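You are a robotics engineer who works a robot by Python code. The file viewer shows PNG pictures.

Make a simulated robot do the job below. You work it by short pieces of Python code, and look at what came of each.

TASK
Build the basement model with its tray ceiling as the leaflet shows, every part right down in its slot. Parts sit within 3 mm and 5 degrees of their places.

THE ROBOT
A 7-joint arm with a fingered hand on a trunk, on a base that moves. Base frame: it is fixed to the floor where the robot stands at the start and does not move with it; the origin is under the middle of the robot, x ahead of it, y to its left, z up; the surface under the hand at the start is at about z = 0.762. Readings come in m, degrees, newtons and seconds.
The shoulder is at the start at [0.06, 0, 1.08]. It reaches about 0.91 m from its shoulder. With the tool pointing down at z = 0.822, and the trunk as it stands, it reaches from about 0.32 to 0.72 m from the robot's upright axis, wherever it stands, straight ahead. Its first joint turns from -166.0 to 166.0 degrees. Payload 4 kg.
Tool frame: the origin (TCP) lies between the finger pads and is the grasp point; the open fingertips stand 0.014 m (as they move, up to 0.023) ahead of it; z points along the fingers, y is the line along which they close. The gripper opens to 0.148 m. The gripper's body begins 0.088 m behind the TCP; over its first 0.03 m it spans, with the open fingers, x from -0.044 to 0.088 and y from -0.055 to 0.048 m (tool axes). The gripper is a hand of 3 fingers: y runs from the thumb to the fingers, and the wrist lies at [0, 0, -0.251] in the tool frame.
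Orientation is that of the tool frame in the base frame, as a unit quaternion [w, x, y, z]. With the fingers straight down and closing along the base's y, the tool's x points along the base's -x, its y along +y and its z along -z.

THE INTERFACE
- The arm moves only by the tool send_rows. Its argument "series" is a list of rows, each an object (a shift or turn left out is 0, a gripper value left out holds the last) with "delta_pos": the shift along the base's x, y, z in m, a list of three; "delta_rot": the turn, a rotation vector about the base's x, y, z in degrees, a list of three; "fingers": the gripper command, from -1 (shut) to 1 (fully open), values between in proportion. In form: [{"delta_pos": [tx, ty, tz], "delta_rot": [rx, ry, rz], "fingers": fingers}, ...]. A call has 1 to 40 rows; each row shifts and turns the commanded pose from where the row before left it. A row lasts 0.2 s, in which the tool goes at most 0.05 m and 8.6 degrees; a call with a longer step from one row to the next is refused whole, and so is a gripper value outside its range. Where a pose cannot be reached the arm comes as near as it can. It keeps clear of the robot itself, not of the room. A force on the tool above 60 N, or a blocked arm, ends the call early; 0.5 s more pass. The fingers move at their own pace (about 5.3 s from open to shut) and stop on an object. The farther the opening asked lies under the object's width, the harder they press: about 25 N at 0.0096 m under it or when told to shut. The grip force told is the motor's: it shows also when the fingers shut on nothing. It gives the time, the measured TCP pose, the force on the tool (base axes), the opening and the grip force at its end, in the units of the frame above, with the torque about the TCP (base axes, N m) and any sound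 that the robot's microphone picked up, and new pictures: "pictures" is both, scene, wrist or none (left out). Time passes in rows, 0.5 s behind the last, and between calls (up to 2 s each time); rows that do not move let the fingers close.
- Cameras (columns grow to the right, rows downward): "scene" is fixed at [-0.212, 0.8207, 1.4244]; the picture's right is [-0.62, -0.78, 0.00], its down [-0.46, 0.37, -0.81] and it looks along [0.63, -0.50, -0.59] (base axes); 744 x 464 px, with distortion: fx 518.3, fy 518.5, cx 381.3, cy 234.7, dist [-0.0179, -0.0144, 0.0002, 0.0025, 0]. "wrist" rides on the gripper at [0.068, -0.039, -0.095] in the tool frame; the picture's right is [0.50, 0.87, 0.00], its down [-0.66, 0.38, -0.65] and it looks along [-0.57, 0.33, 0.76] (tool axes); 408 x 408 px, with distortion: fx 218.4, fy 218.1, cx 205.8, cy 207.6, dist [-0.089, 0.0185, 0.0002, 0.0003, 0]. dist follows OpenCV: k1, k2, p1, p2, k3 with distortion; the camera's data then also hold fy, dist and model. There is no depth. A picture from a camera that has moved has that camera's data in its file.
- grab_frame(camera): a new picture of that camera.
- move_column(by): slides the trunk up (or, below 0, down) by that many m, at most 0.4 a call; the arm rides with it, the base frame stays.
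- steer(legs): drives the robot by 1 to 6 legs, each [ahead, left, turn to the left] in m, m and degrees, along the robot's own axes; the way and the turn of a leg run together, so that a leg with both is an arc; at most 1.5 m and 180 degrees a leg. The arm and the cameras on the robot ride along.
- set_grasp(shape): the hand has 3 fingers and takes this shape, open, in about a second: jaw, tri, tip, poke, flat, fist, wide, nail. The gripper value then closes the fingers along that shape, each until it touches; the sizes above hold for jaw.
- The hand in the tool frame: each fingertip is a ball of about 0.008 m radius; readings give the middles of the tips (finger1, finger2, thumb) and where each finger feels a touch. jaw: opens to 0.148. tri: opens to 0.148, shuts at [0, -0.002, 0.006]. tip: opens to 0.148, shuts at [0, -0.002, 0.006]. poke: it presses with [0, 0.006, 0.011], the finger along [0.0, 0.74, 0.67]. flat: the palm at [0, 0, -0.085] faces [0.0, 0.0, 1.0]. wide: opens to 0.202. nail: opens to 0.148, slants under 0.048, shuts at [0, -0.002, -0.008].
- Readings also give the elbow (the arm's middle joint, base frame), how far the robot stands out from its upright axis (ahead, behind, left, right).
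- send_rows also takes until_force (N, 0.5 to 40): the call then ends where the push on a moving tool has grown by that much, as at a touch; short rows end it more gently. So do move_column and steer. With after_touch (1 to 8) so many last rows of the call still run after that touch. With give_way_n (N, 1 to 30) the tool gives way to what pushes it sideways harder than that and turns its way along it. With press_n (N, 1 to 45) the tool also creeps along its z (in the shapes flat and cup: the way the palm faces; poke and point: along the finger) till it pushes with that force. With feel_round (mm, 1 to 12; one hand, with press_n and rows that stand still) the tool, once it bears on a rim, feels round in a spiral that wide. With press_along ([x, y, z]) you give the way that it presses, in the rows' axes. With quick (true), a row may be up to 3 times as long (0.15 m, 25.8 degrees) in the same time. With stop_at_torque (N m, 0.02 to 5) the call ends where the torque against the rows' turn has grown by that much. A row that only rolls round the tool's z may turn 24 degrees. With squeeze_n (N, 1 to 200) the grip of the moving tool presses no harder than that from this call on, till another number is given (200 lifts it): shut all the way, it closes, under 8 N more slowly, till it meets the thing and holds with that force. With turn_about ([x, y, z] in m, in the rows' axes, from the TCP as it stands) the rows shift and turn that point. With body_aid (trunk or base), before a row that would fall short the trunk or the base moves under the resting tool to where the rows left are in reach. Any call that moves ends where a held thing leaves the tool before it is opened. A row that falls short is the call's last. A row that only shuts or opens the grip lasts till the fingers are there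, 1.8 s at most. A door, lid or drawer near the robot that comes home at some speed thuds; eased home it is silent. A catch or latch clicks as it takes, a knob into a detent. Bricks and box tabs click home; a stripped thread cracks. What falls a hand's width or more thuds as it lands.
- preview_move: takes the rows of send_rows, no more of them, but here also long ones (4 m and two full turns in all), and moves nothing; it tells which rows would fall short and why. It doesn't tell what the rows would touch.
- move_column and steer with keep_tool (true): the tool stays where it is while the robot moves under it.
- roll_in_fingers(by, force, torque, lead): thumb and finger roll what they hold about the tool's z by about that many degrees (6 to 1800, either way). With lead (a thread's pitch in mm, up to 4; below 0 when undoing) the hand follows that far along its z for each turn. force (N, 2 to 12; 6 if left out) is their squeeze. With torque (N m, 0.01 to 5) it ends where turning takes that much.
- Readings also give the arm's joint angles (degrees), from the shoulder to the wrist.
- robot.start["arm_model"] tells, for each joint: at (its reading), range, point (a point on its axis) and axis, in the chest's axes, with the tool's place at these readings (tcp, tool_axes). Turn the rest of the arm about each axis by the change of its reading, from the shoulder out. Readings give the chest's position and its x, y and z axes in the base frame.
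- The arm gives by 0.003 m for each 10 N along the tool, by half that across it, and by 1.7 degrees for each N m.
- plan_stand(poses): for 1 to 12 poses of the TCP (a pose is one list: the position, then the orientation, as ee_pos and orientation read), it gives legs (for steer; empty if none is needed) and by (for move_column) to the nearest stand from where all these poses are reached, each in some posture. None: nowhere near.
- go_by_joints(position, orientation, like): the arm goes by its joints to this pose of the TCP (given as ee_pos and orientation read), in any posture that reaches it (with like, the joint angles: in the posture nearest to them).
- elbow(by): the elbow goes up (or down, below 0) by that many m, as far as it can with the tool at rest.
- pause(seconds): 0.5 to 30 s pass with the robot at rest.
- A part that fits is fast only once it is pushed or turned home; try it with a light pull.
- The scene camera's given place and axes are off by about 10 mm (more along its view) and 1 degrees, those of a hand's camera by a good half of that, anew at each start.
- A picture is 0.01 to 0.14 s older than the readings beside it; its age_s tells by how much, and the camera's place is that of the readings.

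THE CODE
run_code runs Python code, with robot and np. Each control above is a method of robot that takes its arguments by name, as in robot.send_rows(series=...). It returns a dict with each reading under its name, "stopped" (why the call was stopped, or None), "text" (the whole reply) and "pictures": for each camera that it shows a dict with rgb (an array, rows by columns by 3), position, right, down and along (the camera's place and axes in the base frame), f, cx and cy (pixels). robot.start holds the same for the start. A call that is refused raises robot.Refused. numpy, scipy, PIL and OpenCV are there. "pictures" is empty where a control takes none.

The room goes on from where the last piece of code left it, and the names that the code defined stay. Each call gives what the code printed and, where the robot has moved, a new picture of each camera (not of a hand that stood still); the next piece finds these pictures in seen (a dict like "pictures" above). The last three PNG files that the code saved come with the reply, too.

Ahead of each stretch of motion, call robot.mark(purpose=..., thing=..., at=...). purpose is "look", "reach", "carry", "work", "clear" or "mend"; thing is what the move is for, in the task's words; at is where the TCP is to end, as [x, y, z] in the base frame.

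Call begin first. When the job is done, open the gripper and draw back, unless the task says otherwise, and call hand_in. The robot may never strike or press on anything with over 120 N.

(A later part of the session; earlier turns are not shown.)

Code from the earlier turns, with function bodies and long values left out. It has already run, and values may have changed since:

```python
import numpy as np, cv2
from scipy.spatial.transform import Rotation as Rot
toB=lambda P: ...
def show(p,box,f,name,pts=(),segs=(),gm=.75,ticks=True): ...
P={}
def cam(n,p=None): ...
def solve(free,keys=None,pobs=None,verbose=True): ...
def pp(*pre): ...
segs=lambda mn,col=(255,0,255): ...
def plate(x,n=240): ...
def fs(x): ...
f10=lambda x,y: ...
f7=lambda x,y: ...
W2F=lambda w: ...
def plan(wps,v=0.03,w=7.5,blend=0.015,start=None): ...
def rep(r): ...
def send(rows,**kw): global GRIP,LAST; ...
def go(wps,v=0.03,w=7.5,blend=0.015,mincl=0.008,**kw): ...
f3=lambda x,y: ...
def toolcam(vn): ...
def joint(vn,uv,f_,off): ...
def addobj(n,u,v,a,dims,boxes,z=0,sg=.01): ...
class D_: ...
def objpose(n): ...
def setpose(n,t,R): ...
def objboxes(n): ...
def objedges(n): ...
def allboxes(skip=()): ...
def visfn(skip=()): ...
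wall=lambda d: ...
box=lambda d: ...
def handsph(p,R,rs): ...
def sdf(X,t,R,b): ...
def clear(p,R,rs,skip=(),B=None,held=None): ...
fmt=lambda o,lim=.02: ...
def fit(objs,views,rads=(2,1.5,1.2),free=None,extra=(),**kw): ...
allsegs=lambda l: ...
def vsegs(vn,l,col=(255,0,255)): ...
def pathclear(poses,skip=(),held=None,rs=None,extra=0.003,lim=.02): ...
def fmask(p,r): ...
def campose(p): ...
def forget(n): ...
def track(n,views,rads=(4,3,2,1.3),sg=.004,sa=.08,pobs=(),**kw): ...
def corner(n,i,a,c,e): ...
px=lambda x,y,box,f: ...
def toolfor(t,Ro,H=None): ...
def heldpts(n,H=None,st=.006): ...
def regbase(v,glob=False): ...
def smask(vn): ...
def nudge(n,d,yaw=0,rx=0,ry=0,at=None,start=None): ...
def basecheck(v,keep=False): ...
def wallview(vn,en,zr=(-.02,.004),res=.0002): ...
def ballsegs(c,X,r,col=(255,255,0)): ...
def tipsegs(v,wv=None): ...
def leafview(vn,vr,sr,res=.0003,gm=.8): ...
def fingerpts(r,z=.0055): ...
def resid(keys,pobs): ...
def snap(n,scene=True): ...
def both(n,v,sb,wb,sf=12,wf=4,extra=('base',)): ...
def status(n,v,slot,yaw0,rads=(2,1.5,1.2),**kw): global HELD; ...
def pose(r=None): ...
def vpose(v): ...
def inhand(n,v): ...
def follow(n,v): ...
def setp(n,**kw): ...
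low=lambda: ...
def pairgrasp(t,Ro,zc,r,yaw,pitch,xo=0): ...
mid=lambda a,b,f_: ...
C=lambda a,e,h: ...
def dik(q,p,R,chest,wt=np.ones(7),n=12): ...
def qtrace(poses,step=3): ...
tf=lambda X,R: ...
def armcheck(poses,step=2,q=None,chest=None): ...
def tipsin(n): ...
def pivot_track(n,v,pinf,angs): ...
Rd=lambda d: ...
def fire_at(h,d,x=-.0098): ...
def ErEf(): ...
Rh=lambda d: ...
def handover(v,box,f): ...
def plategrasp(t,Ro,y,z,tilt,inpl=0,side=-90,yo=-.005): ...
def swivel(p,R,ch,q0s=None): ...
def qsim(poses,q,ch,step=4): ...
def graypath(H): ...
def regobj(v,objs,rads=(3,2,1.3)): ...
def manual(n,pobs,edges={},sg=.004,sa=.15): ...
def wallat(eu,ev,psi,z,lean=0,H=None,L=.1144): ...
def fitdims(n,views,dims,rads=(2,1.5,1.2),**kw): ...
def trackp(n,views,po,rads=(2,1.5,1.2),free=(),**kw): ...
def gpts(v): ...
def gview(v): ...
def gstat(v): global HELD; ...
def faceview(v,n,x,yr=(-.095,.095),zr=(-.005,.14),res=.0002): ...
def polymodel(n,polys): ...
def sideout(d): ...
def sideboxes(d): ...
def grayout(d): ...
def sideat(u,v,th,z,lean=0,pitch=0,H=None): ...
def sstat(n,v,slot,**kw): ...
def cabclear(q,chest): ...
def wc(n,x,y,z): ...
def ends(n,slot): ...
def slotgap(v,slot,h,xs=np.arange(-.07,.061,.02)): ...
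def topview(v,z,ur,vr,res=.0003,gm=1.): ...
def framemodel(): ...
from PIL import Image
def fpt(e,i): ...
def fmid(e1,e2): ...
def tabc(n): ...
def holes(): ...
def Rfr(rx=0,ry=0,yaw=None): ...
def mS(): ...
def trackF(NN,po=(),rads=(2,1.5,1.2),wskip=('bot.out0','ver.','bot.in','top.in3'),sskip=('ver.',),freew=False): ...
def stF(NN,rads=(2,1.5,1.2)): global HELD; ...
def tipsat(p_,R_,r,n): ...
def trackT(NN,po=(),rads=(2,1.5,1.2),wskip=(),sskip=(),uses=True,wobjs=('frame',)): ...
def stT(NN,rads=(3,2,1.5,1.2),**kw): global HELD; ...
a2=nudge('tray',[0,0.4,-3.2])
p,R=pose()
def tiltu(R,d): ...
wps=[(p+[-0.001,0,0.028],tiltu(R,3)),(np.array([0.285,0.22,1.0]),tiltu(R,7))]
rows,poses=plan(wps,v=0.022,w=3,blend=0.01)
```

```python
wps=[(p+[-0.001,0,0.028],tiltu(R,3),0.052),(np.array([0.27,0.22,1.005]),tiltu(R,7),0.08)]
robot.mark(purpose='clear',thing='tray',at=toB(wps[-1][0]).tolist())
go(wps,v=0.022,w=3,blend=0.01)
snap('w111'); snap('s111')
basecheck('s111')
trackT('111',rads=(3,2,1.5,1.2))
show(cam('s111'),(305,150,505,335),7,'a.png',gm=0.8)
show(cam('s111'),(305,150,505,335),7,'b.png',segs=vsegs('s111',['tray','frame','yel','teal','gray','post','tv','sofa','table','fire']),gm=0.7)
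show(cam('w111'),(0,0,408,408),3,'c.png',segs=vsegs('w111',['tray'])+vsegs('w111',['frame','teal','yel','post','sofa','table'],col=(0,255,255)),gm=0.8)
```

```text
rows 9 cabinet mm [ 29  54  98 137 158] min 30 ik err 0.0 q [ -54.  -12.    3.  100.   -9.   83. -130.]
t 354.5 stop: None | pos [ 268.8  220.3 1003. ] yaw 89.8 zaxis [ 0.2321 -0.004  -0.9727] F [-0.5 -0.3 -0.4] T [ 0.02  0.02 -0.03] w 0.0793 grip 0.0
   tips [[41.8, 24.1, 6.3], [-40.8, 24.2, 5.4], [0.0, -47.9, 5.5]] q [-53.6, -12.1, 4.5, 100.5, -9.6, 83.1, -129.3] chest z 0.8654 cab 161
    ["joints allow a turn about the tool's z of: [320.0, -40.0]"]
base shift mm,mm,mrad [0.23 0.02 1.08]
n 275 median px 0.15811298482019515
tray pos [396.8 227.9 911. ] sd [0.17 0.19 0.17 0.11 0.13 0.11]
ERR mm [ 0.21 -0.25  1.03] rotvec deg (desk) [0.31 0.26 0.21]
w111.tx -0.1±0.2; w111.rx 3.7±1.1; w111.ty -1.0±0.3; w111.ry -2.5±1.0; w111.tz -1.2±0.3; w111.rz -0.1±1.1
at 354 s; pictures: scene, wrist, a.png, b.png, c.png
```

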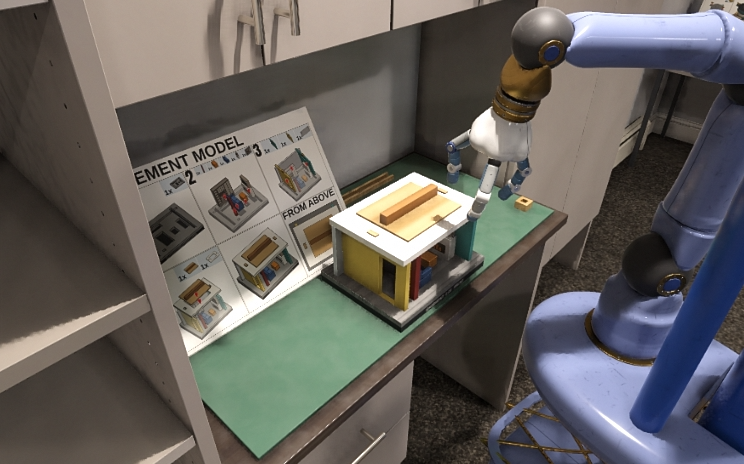

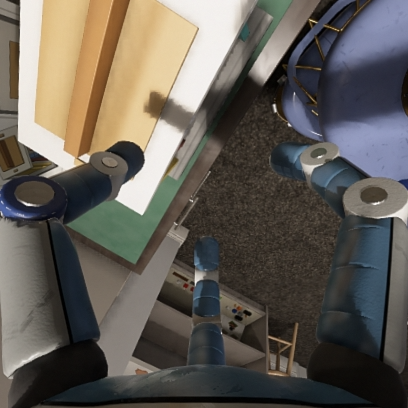

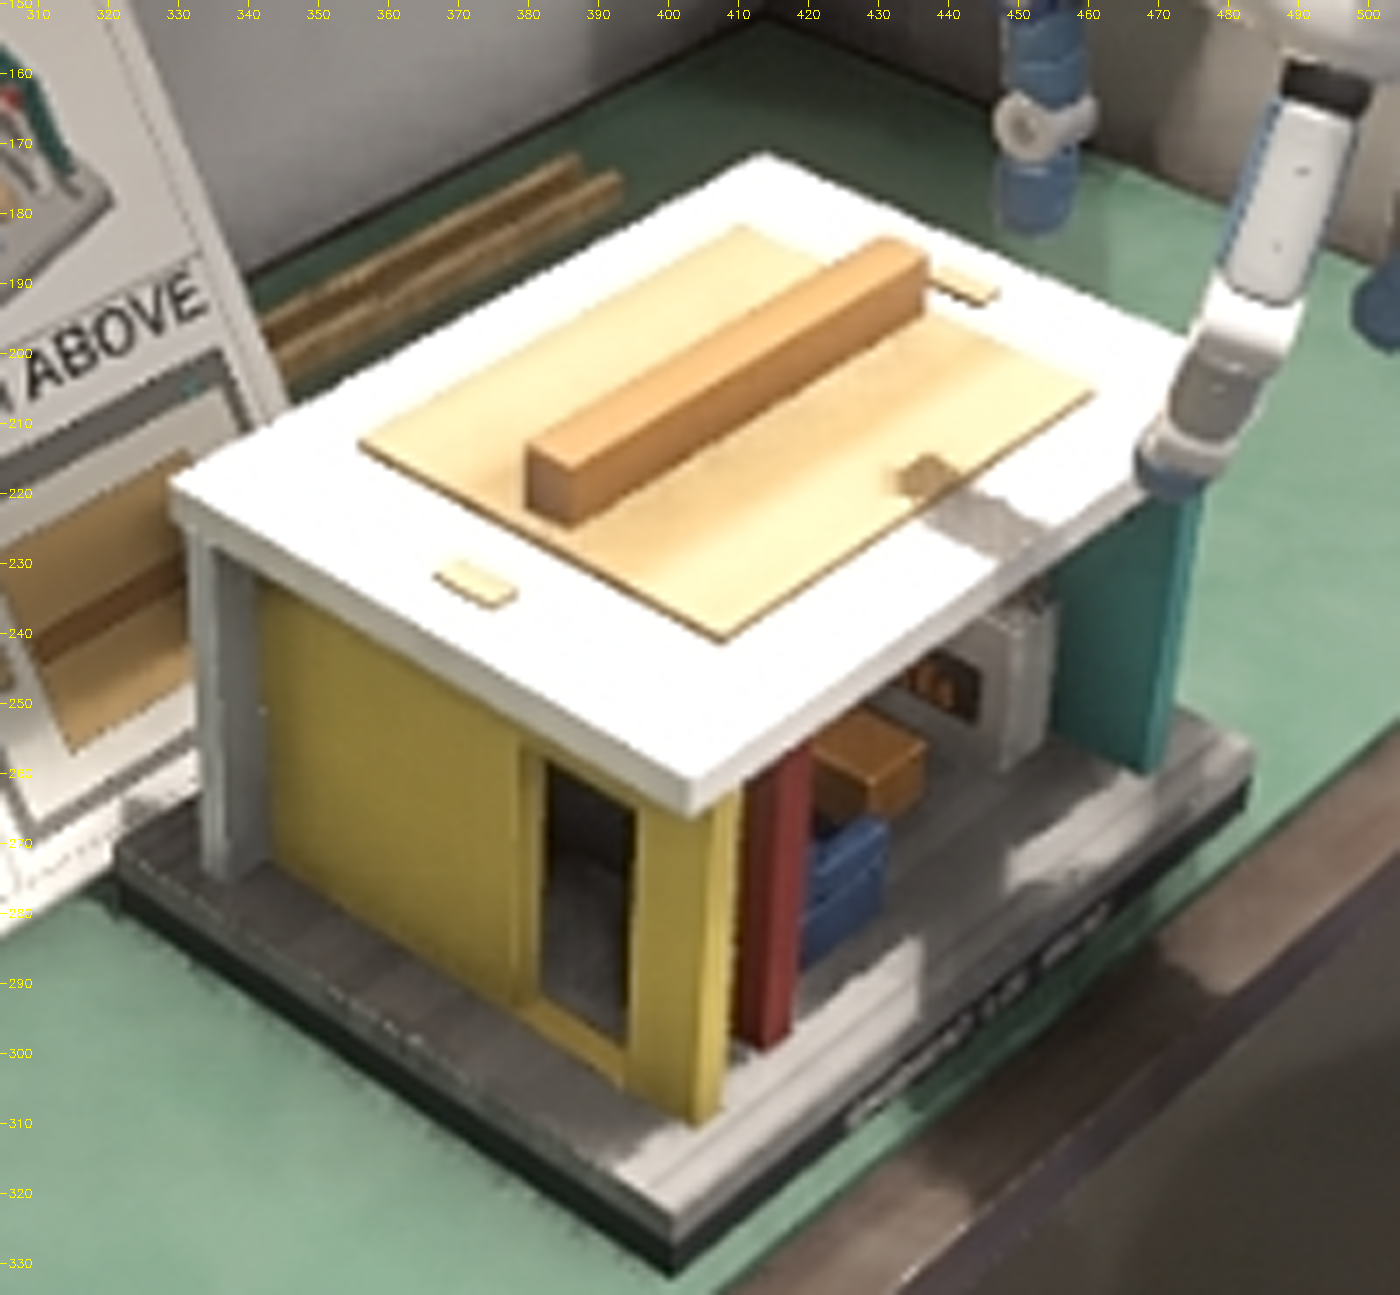

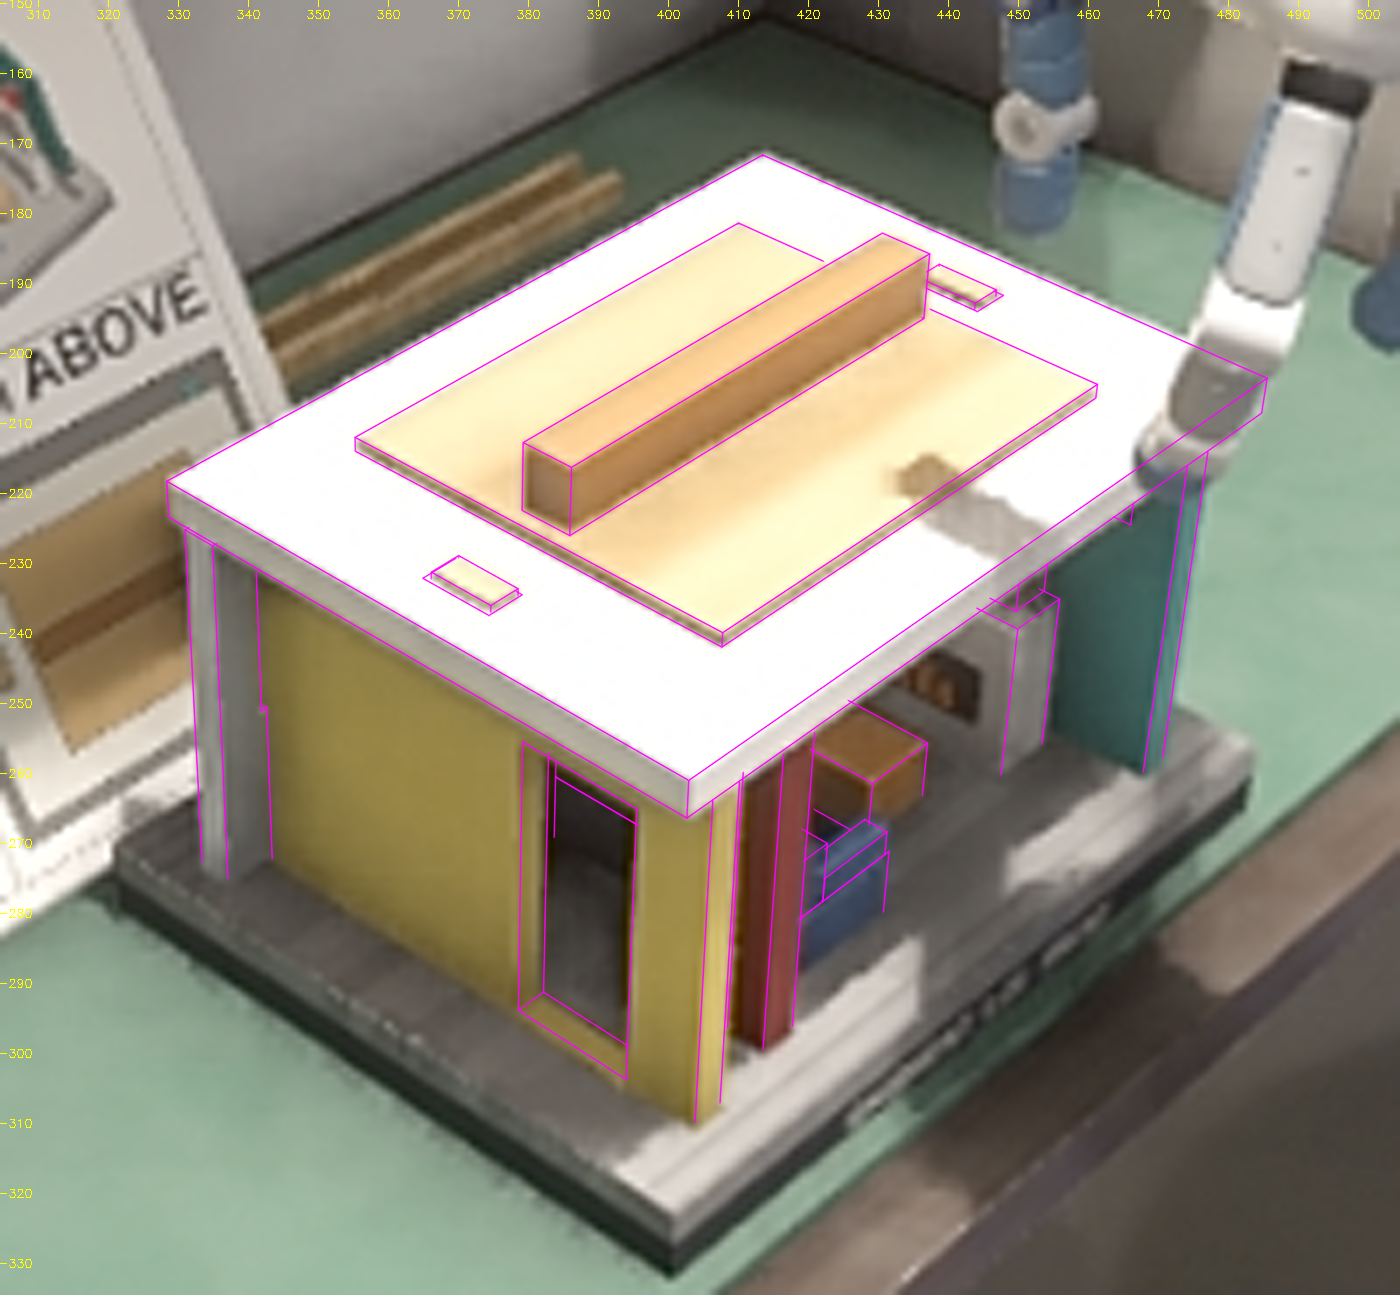

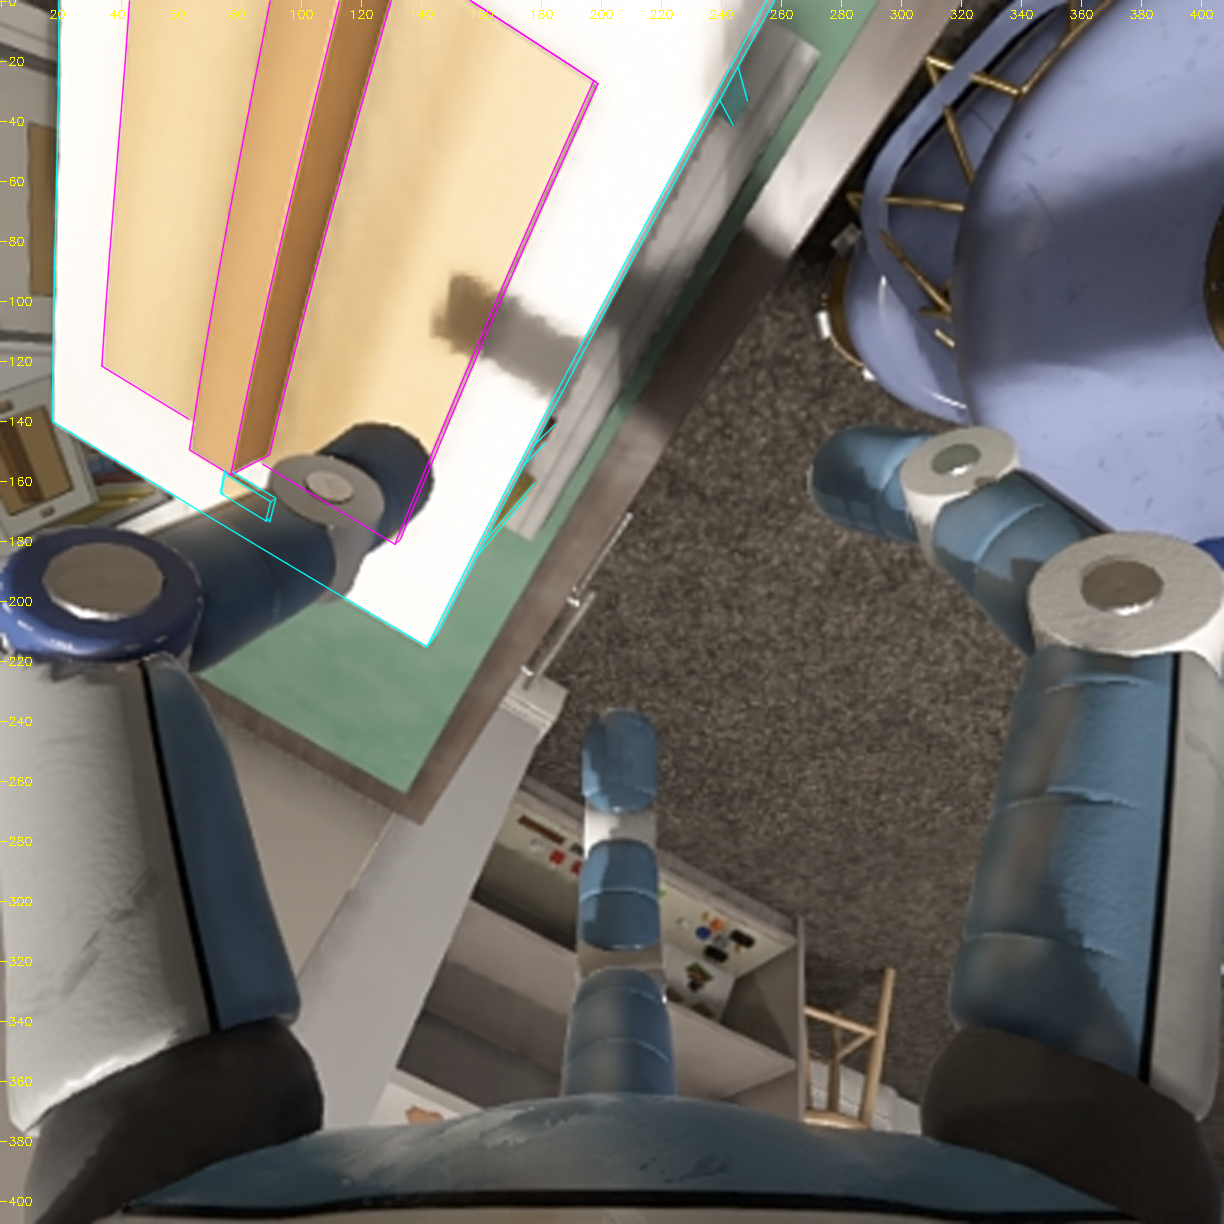

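```python
a_=cam('s0')['rgb']; b_=cam('s111')['rgb']
Image.fromarray(np.hstack([a_,b_]).astype(np.uint8)).resize((1860,580),Image.LANCZOS).save('a.png')
im=leafview('s111',(0.22,0.62),(0.0,0.28),res=0.0003)
Image.fromarray(im).save('b.png')
for n in ('table','sofa','fire','tv','post','gray','teal','yel','frame','tray'):
    t_,R_=objpose(n); print(n,np.round(t_*1000,1),'yaw %.1f tilt %.1f'%(np.degrees(P[n+'.a']),np.degrees(np.arccos(R_[2,2]))))
```

```text
table [375.8 198.  786.6] yaw 0.7 tilt 0.0
sofa [375.1 250.  785.1] yaw -89.3 tilt 0.0
fire [449.6 263.  784.9] yaw -179.4 tilt 0.0
tv [381.4 153.6 784.9] yaw 90.6 tilt 0.0
post [326.5 289.7 784.9] yaw 0.6 tilt 0.0
gray [470.9 229.5 784.9] yaw 0.6 tilt 0.0
teal [404.5 134.2 785.2] yaw 90.6 tilt 0.0
yel [402.5 323.1 785.2] yaw 90.4 tilt 0.0
frame [396.6 228.2 905.2] yaw 0.5 tilt 0.0
tray [396.8 227.9 911. ] yaw 90.8 tilt 0.4
at 354 s; pictures: a.png, b.png
```

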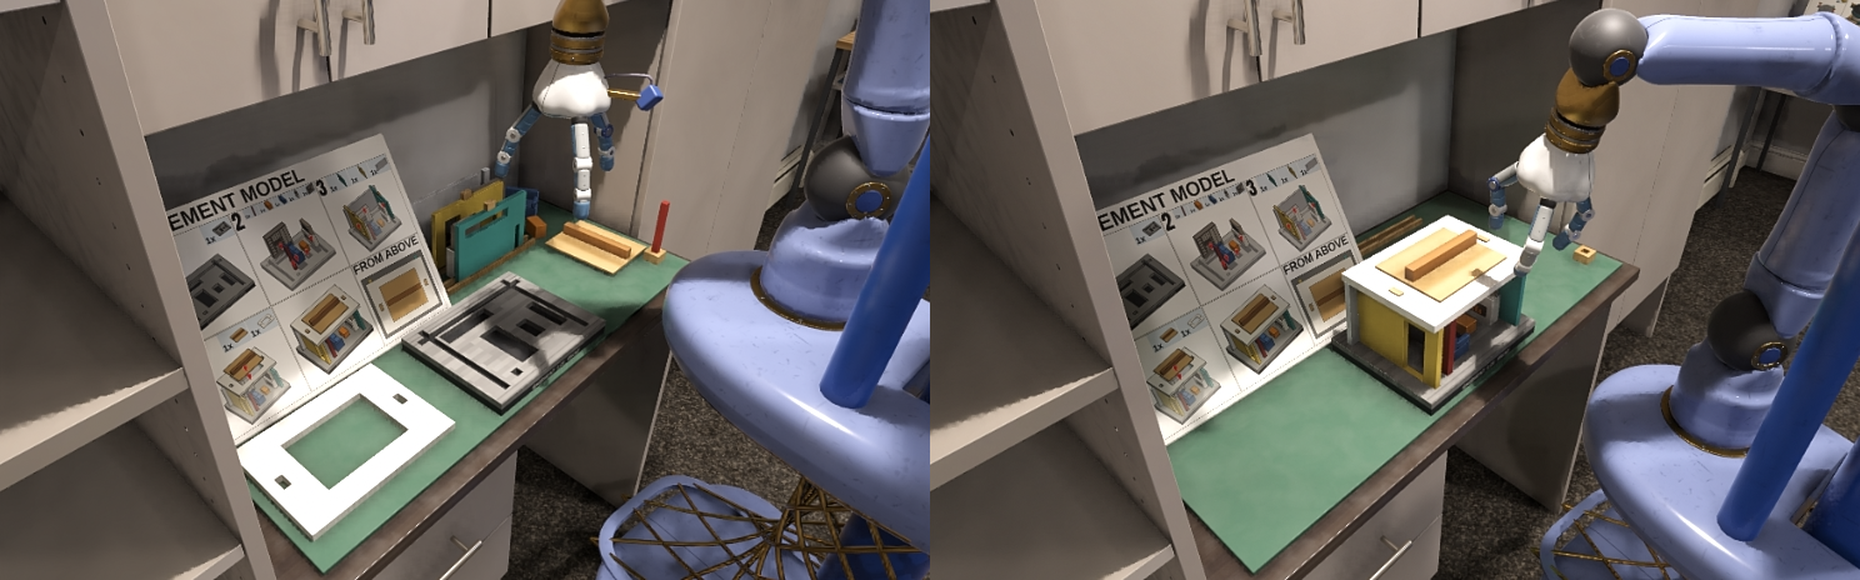

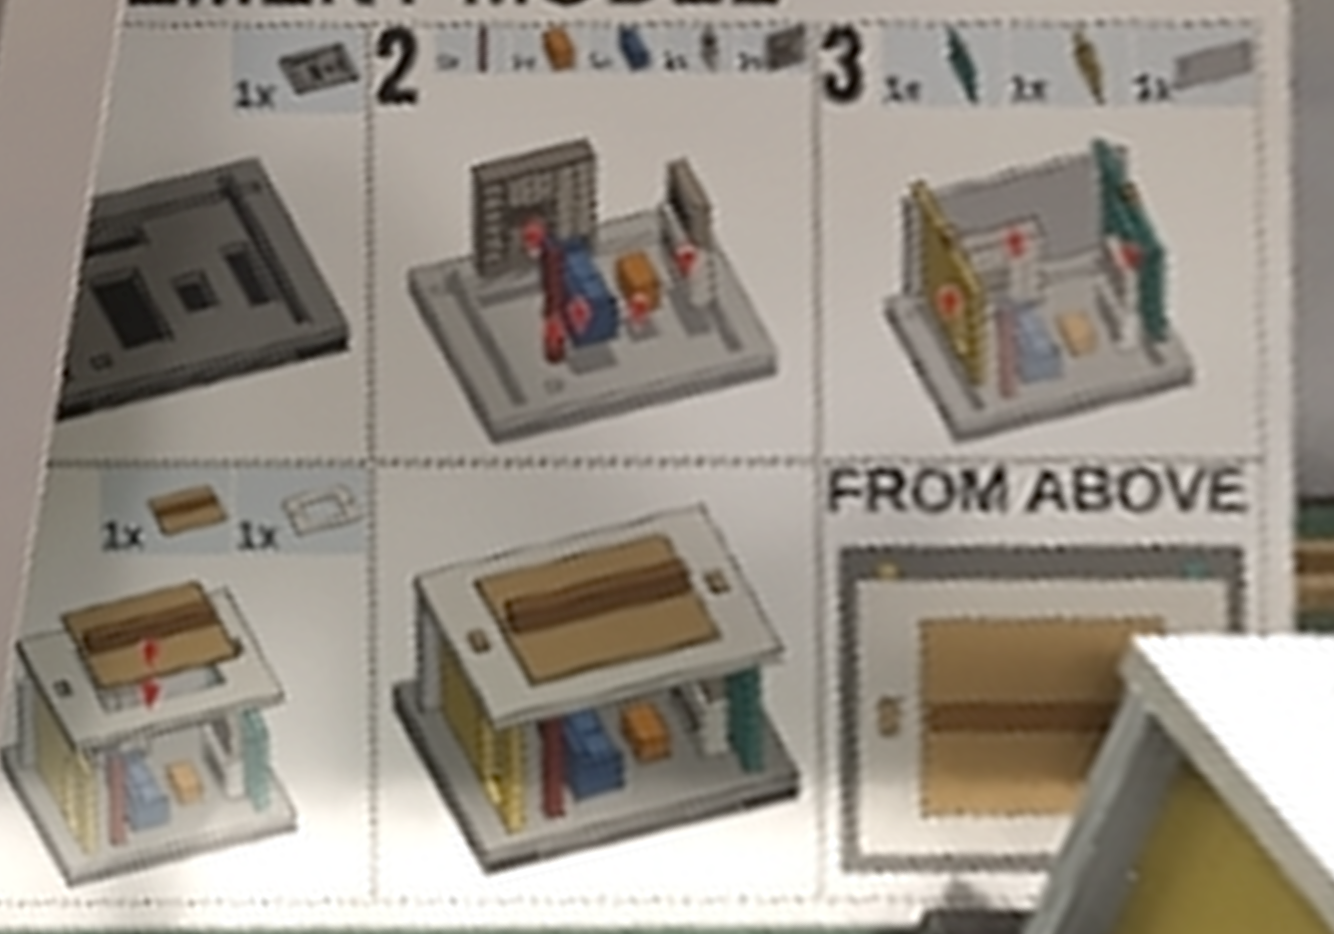

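Request:
hand_in()

```text
Handed in.
```

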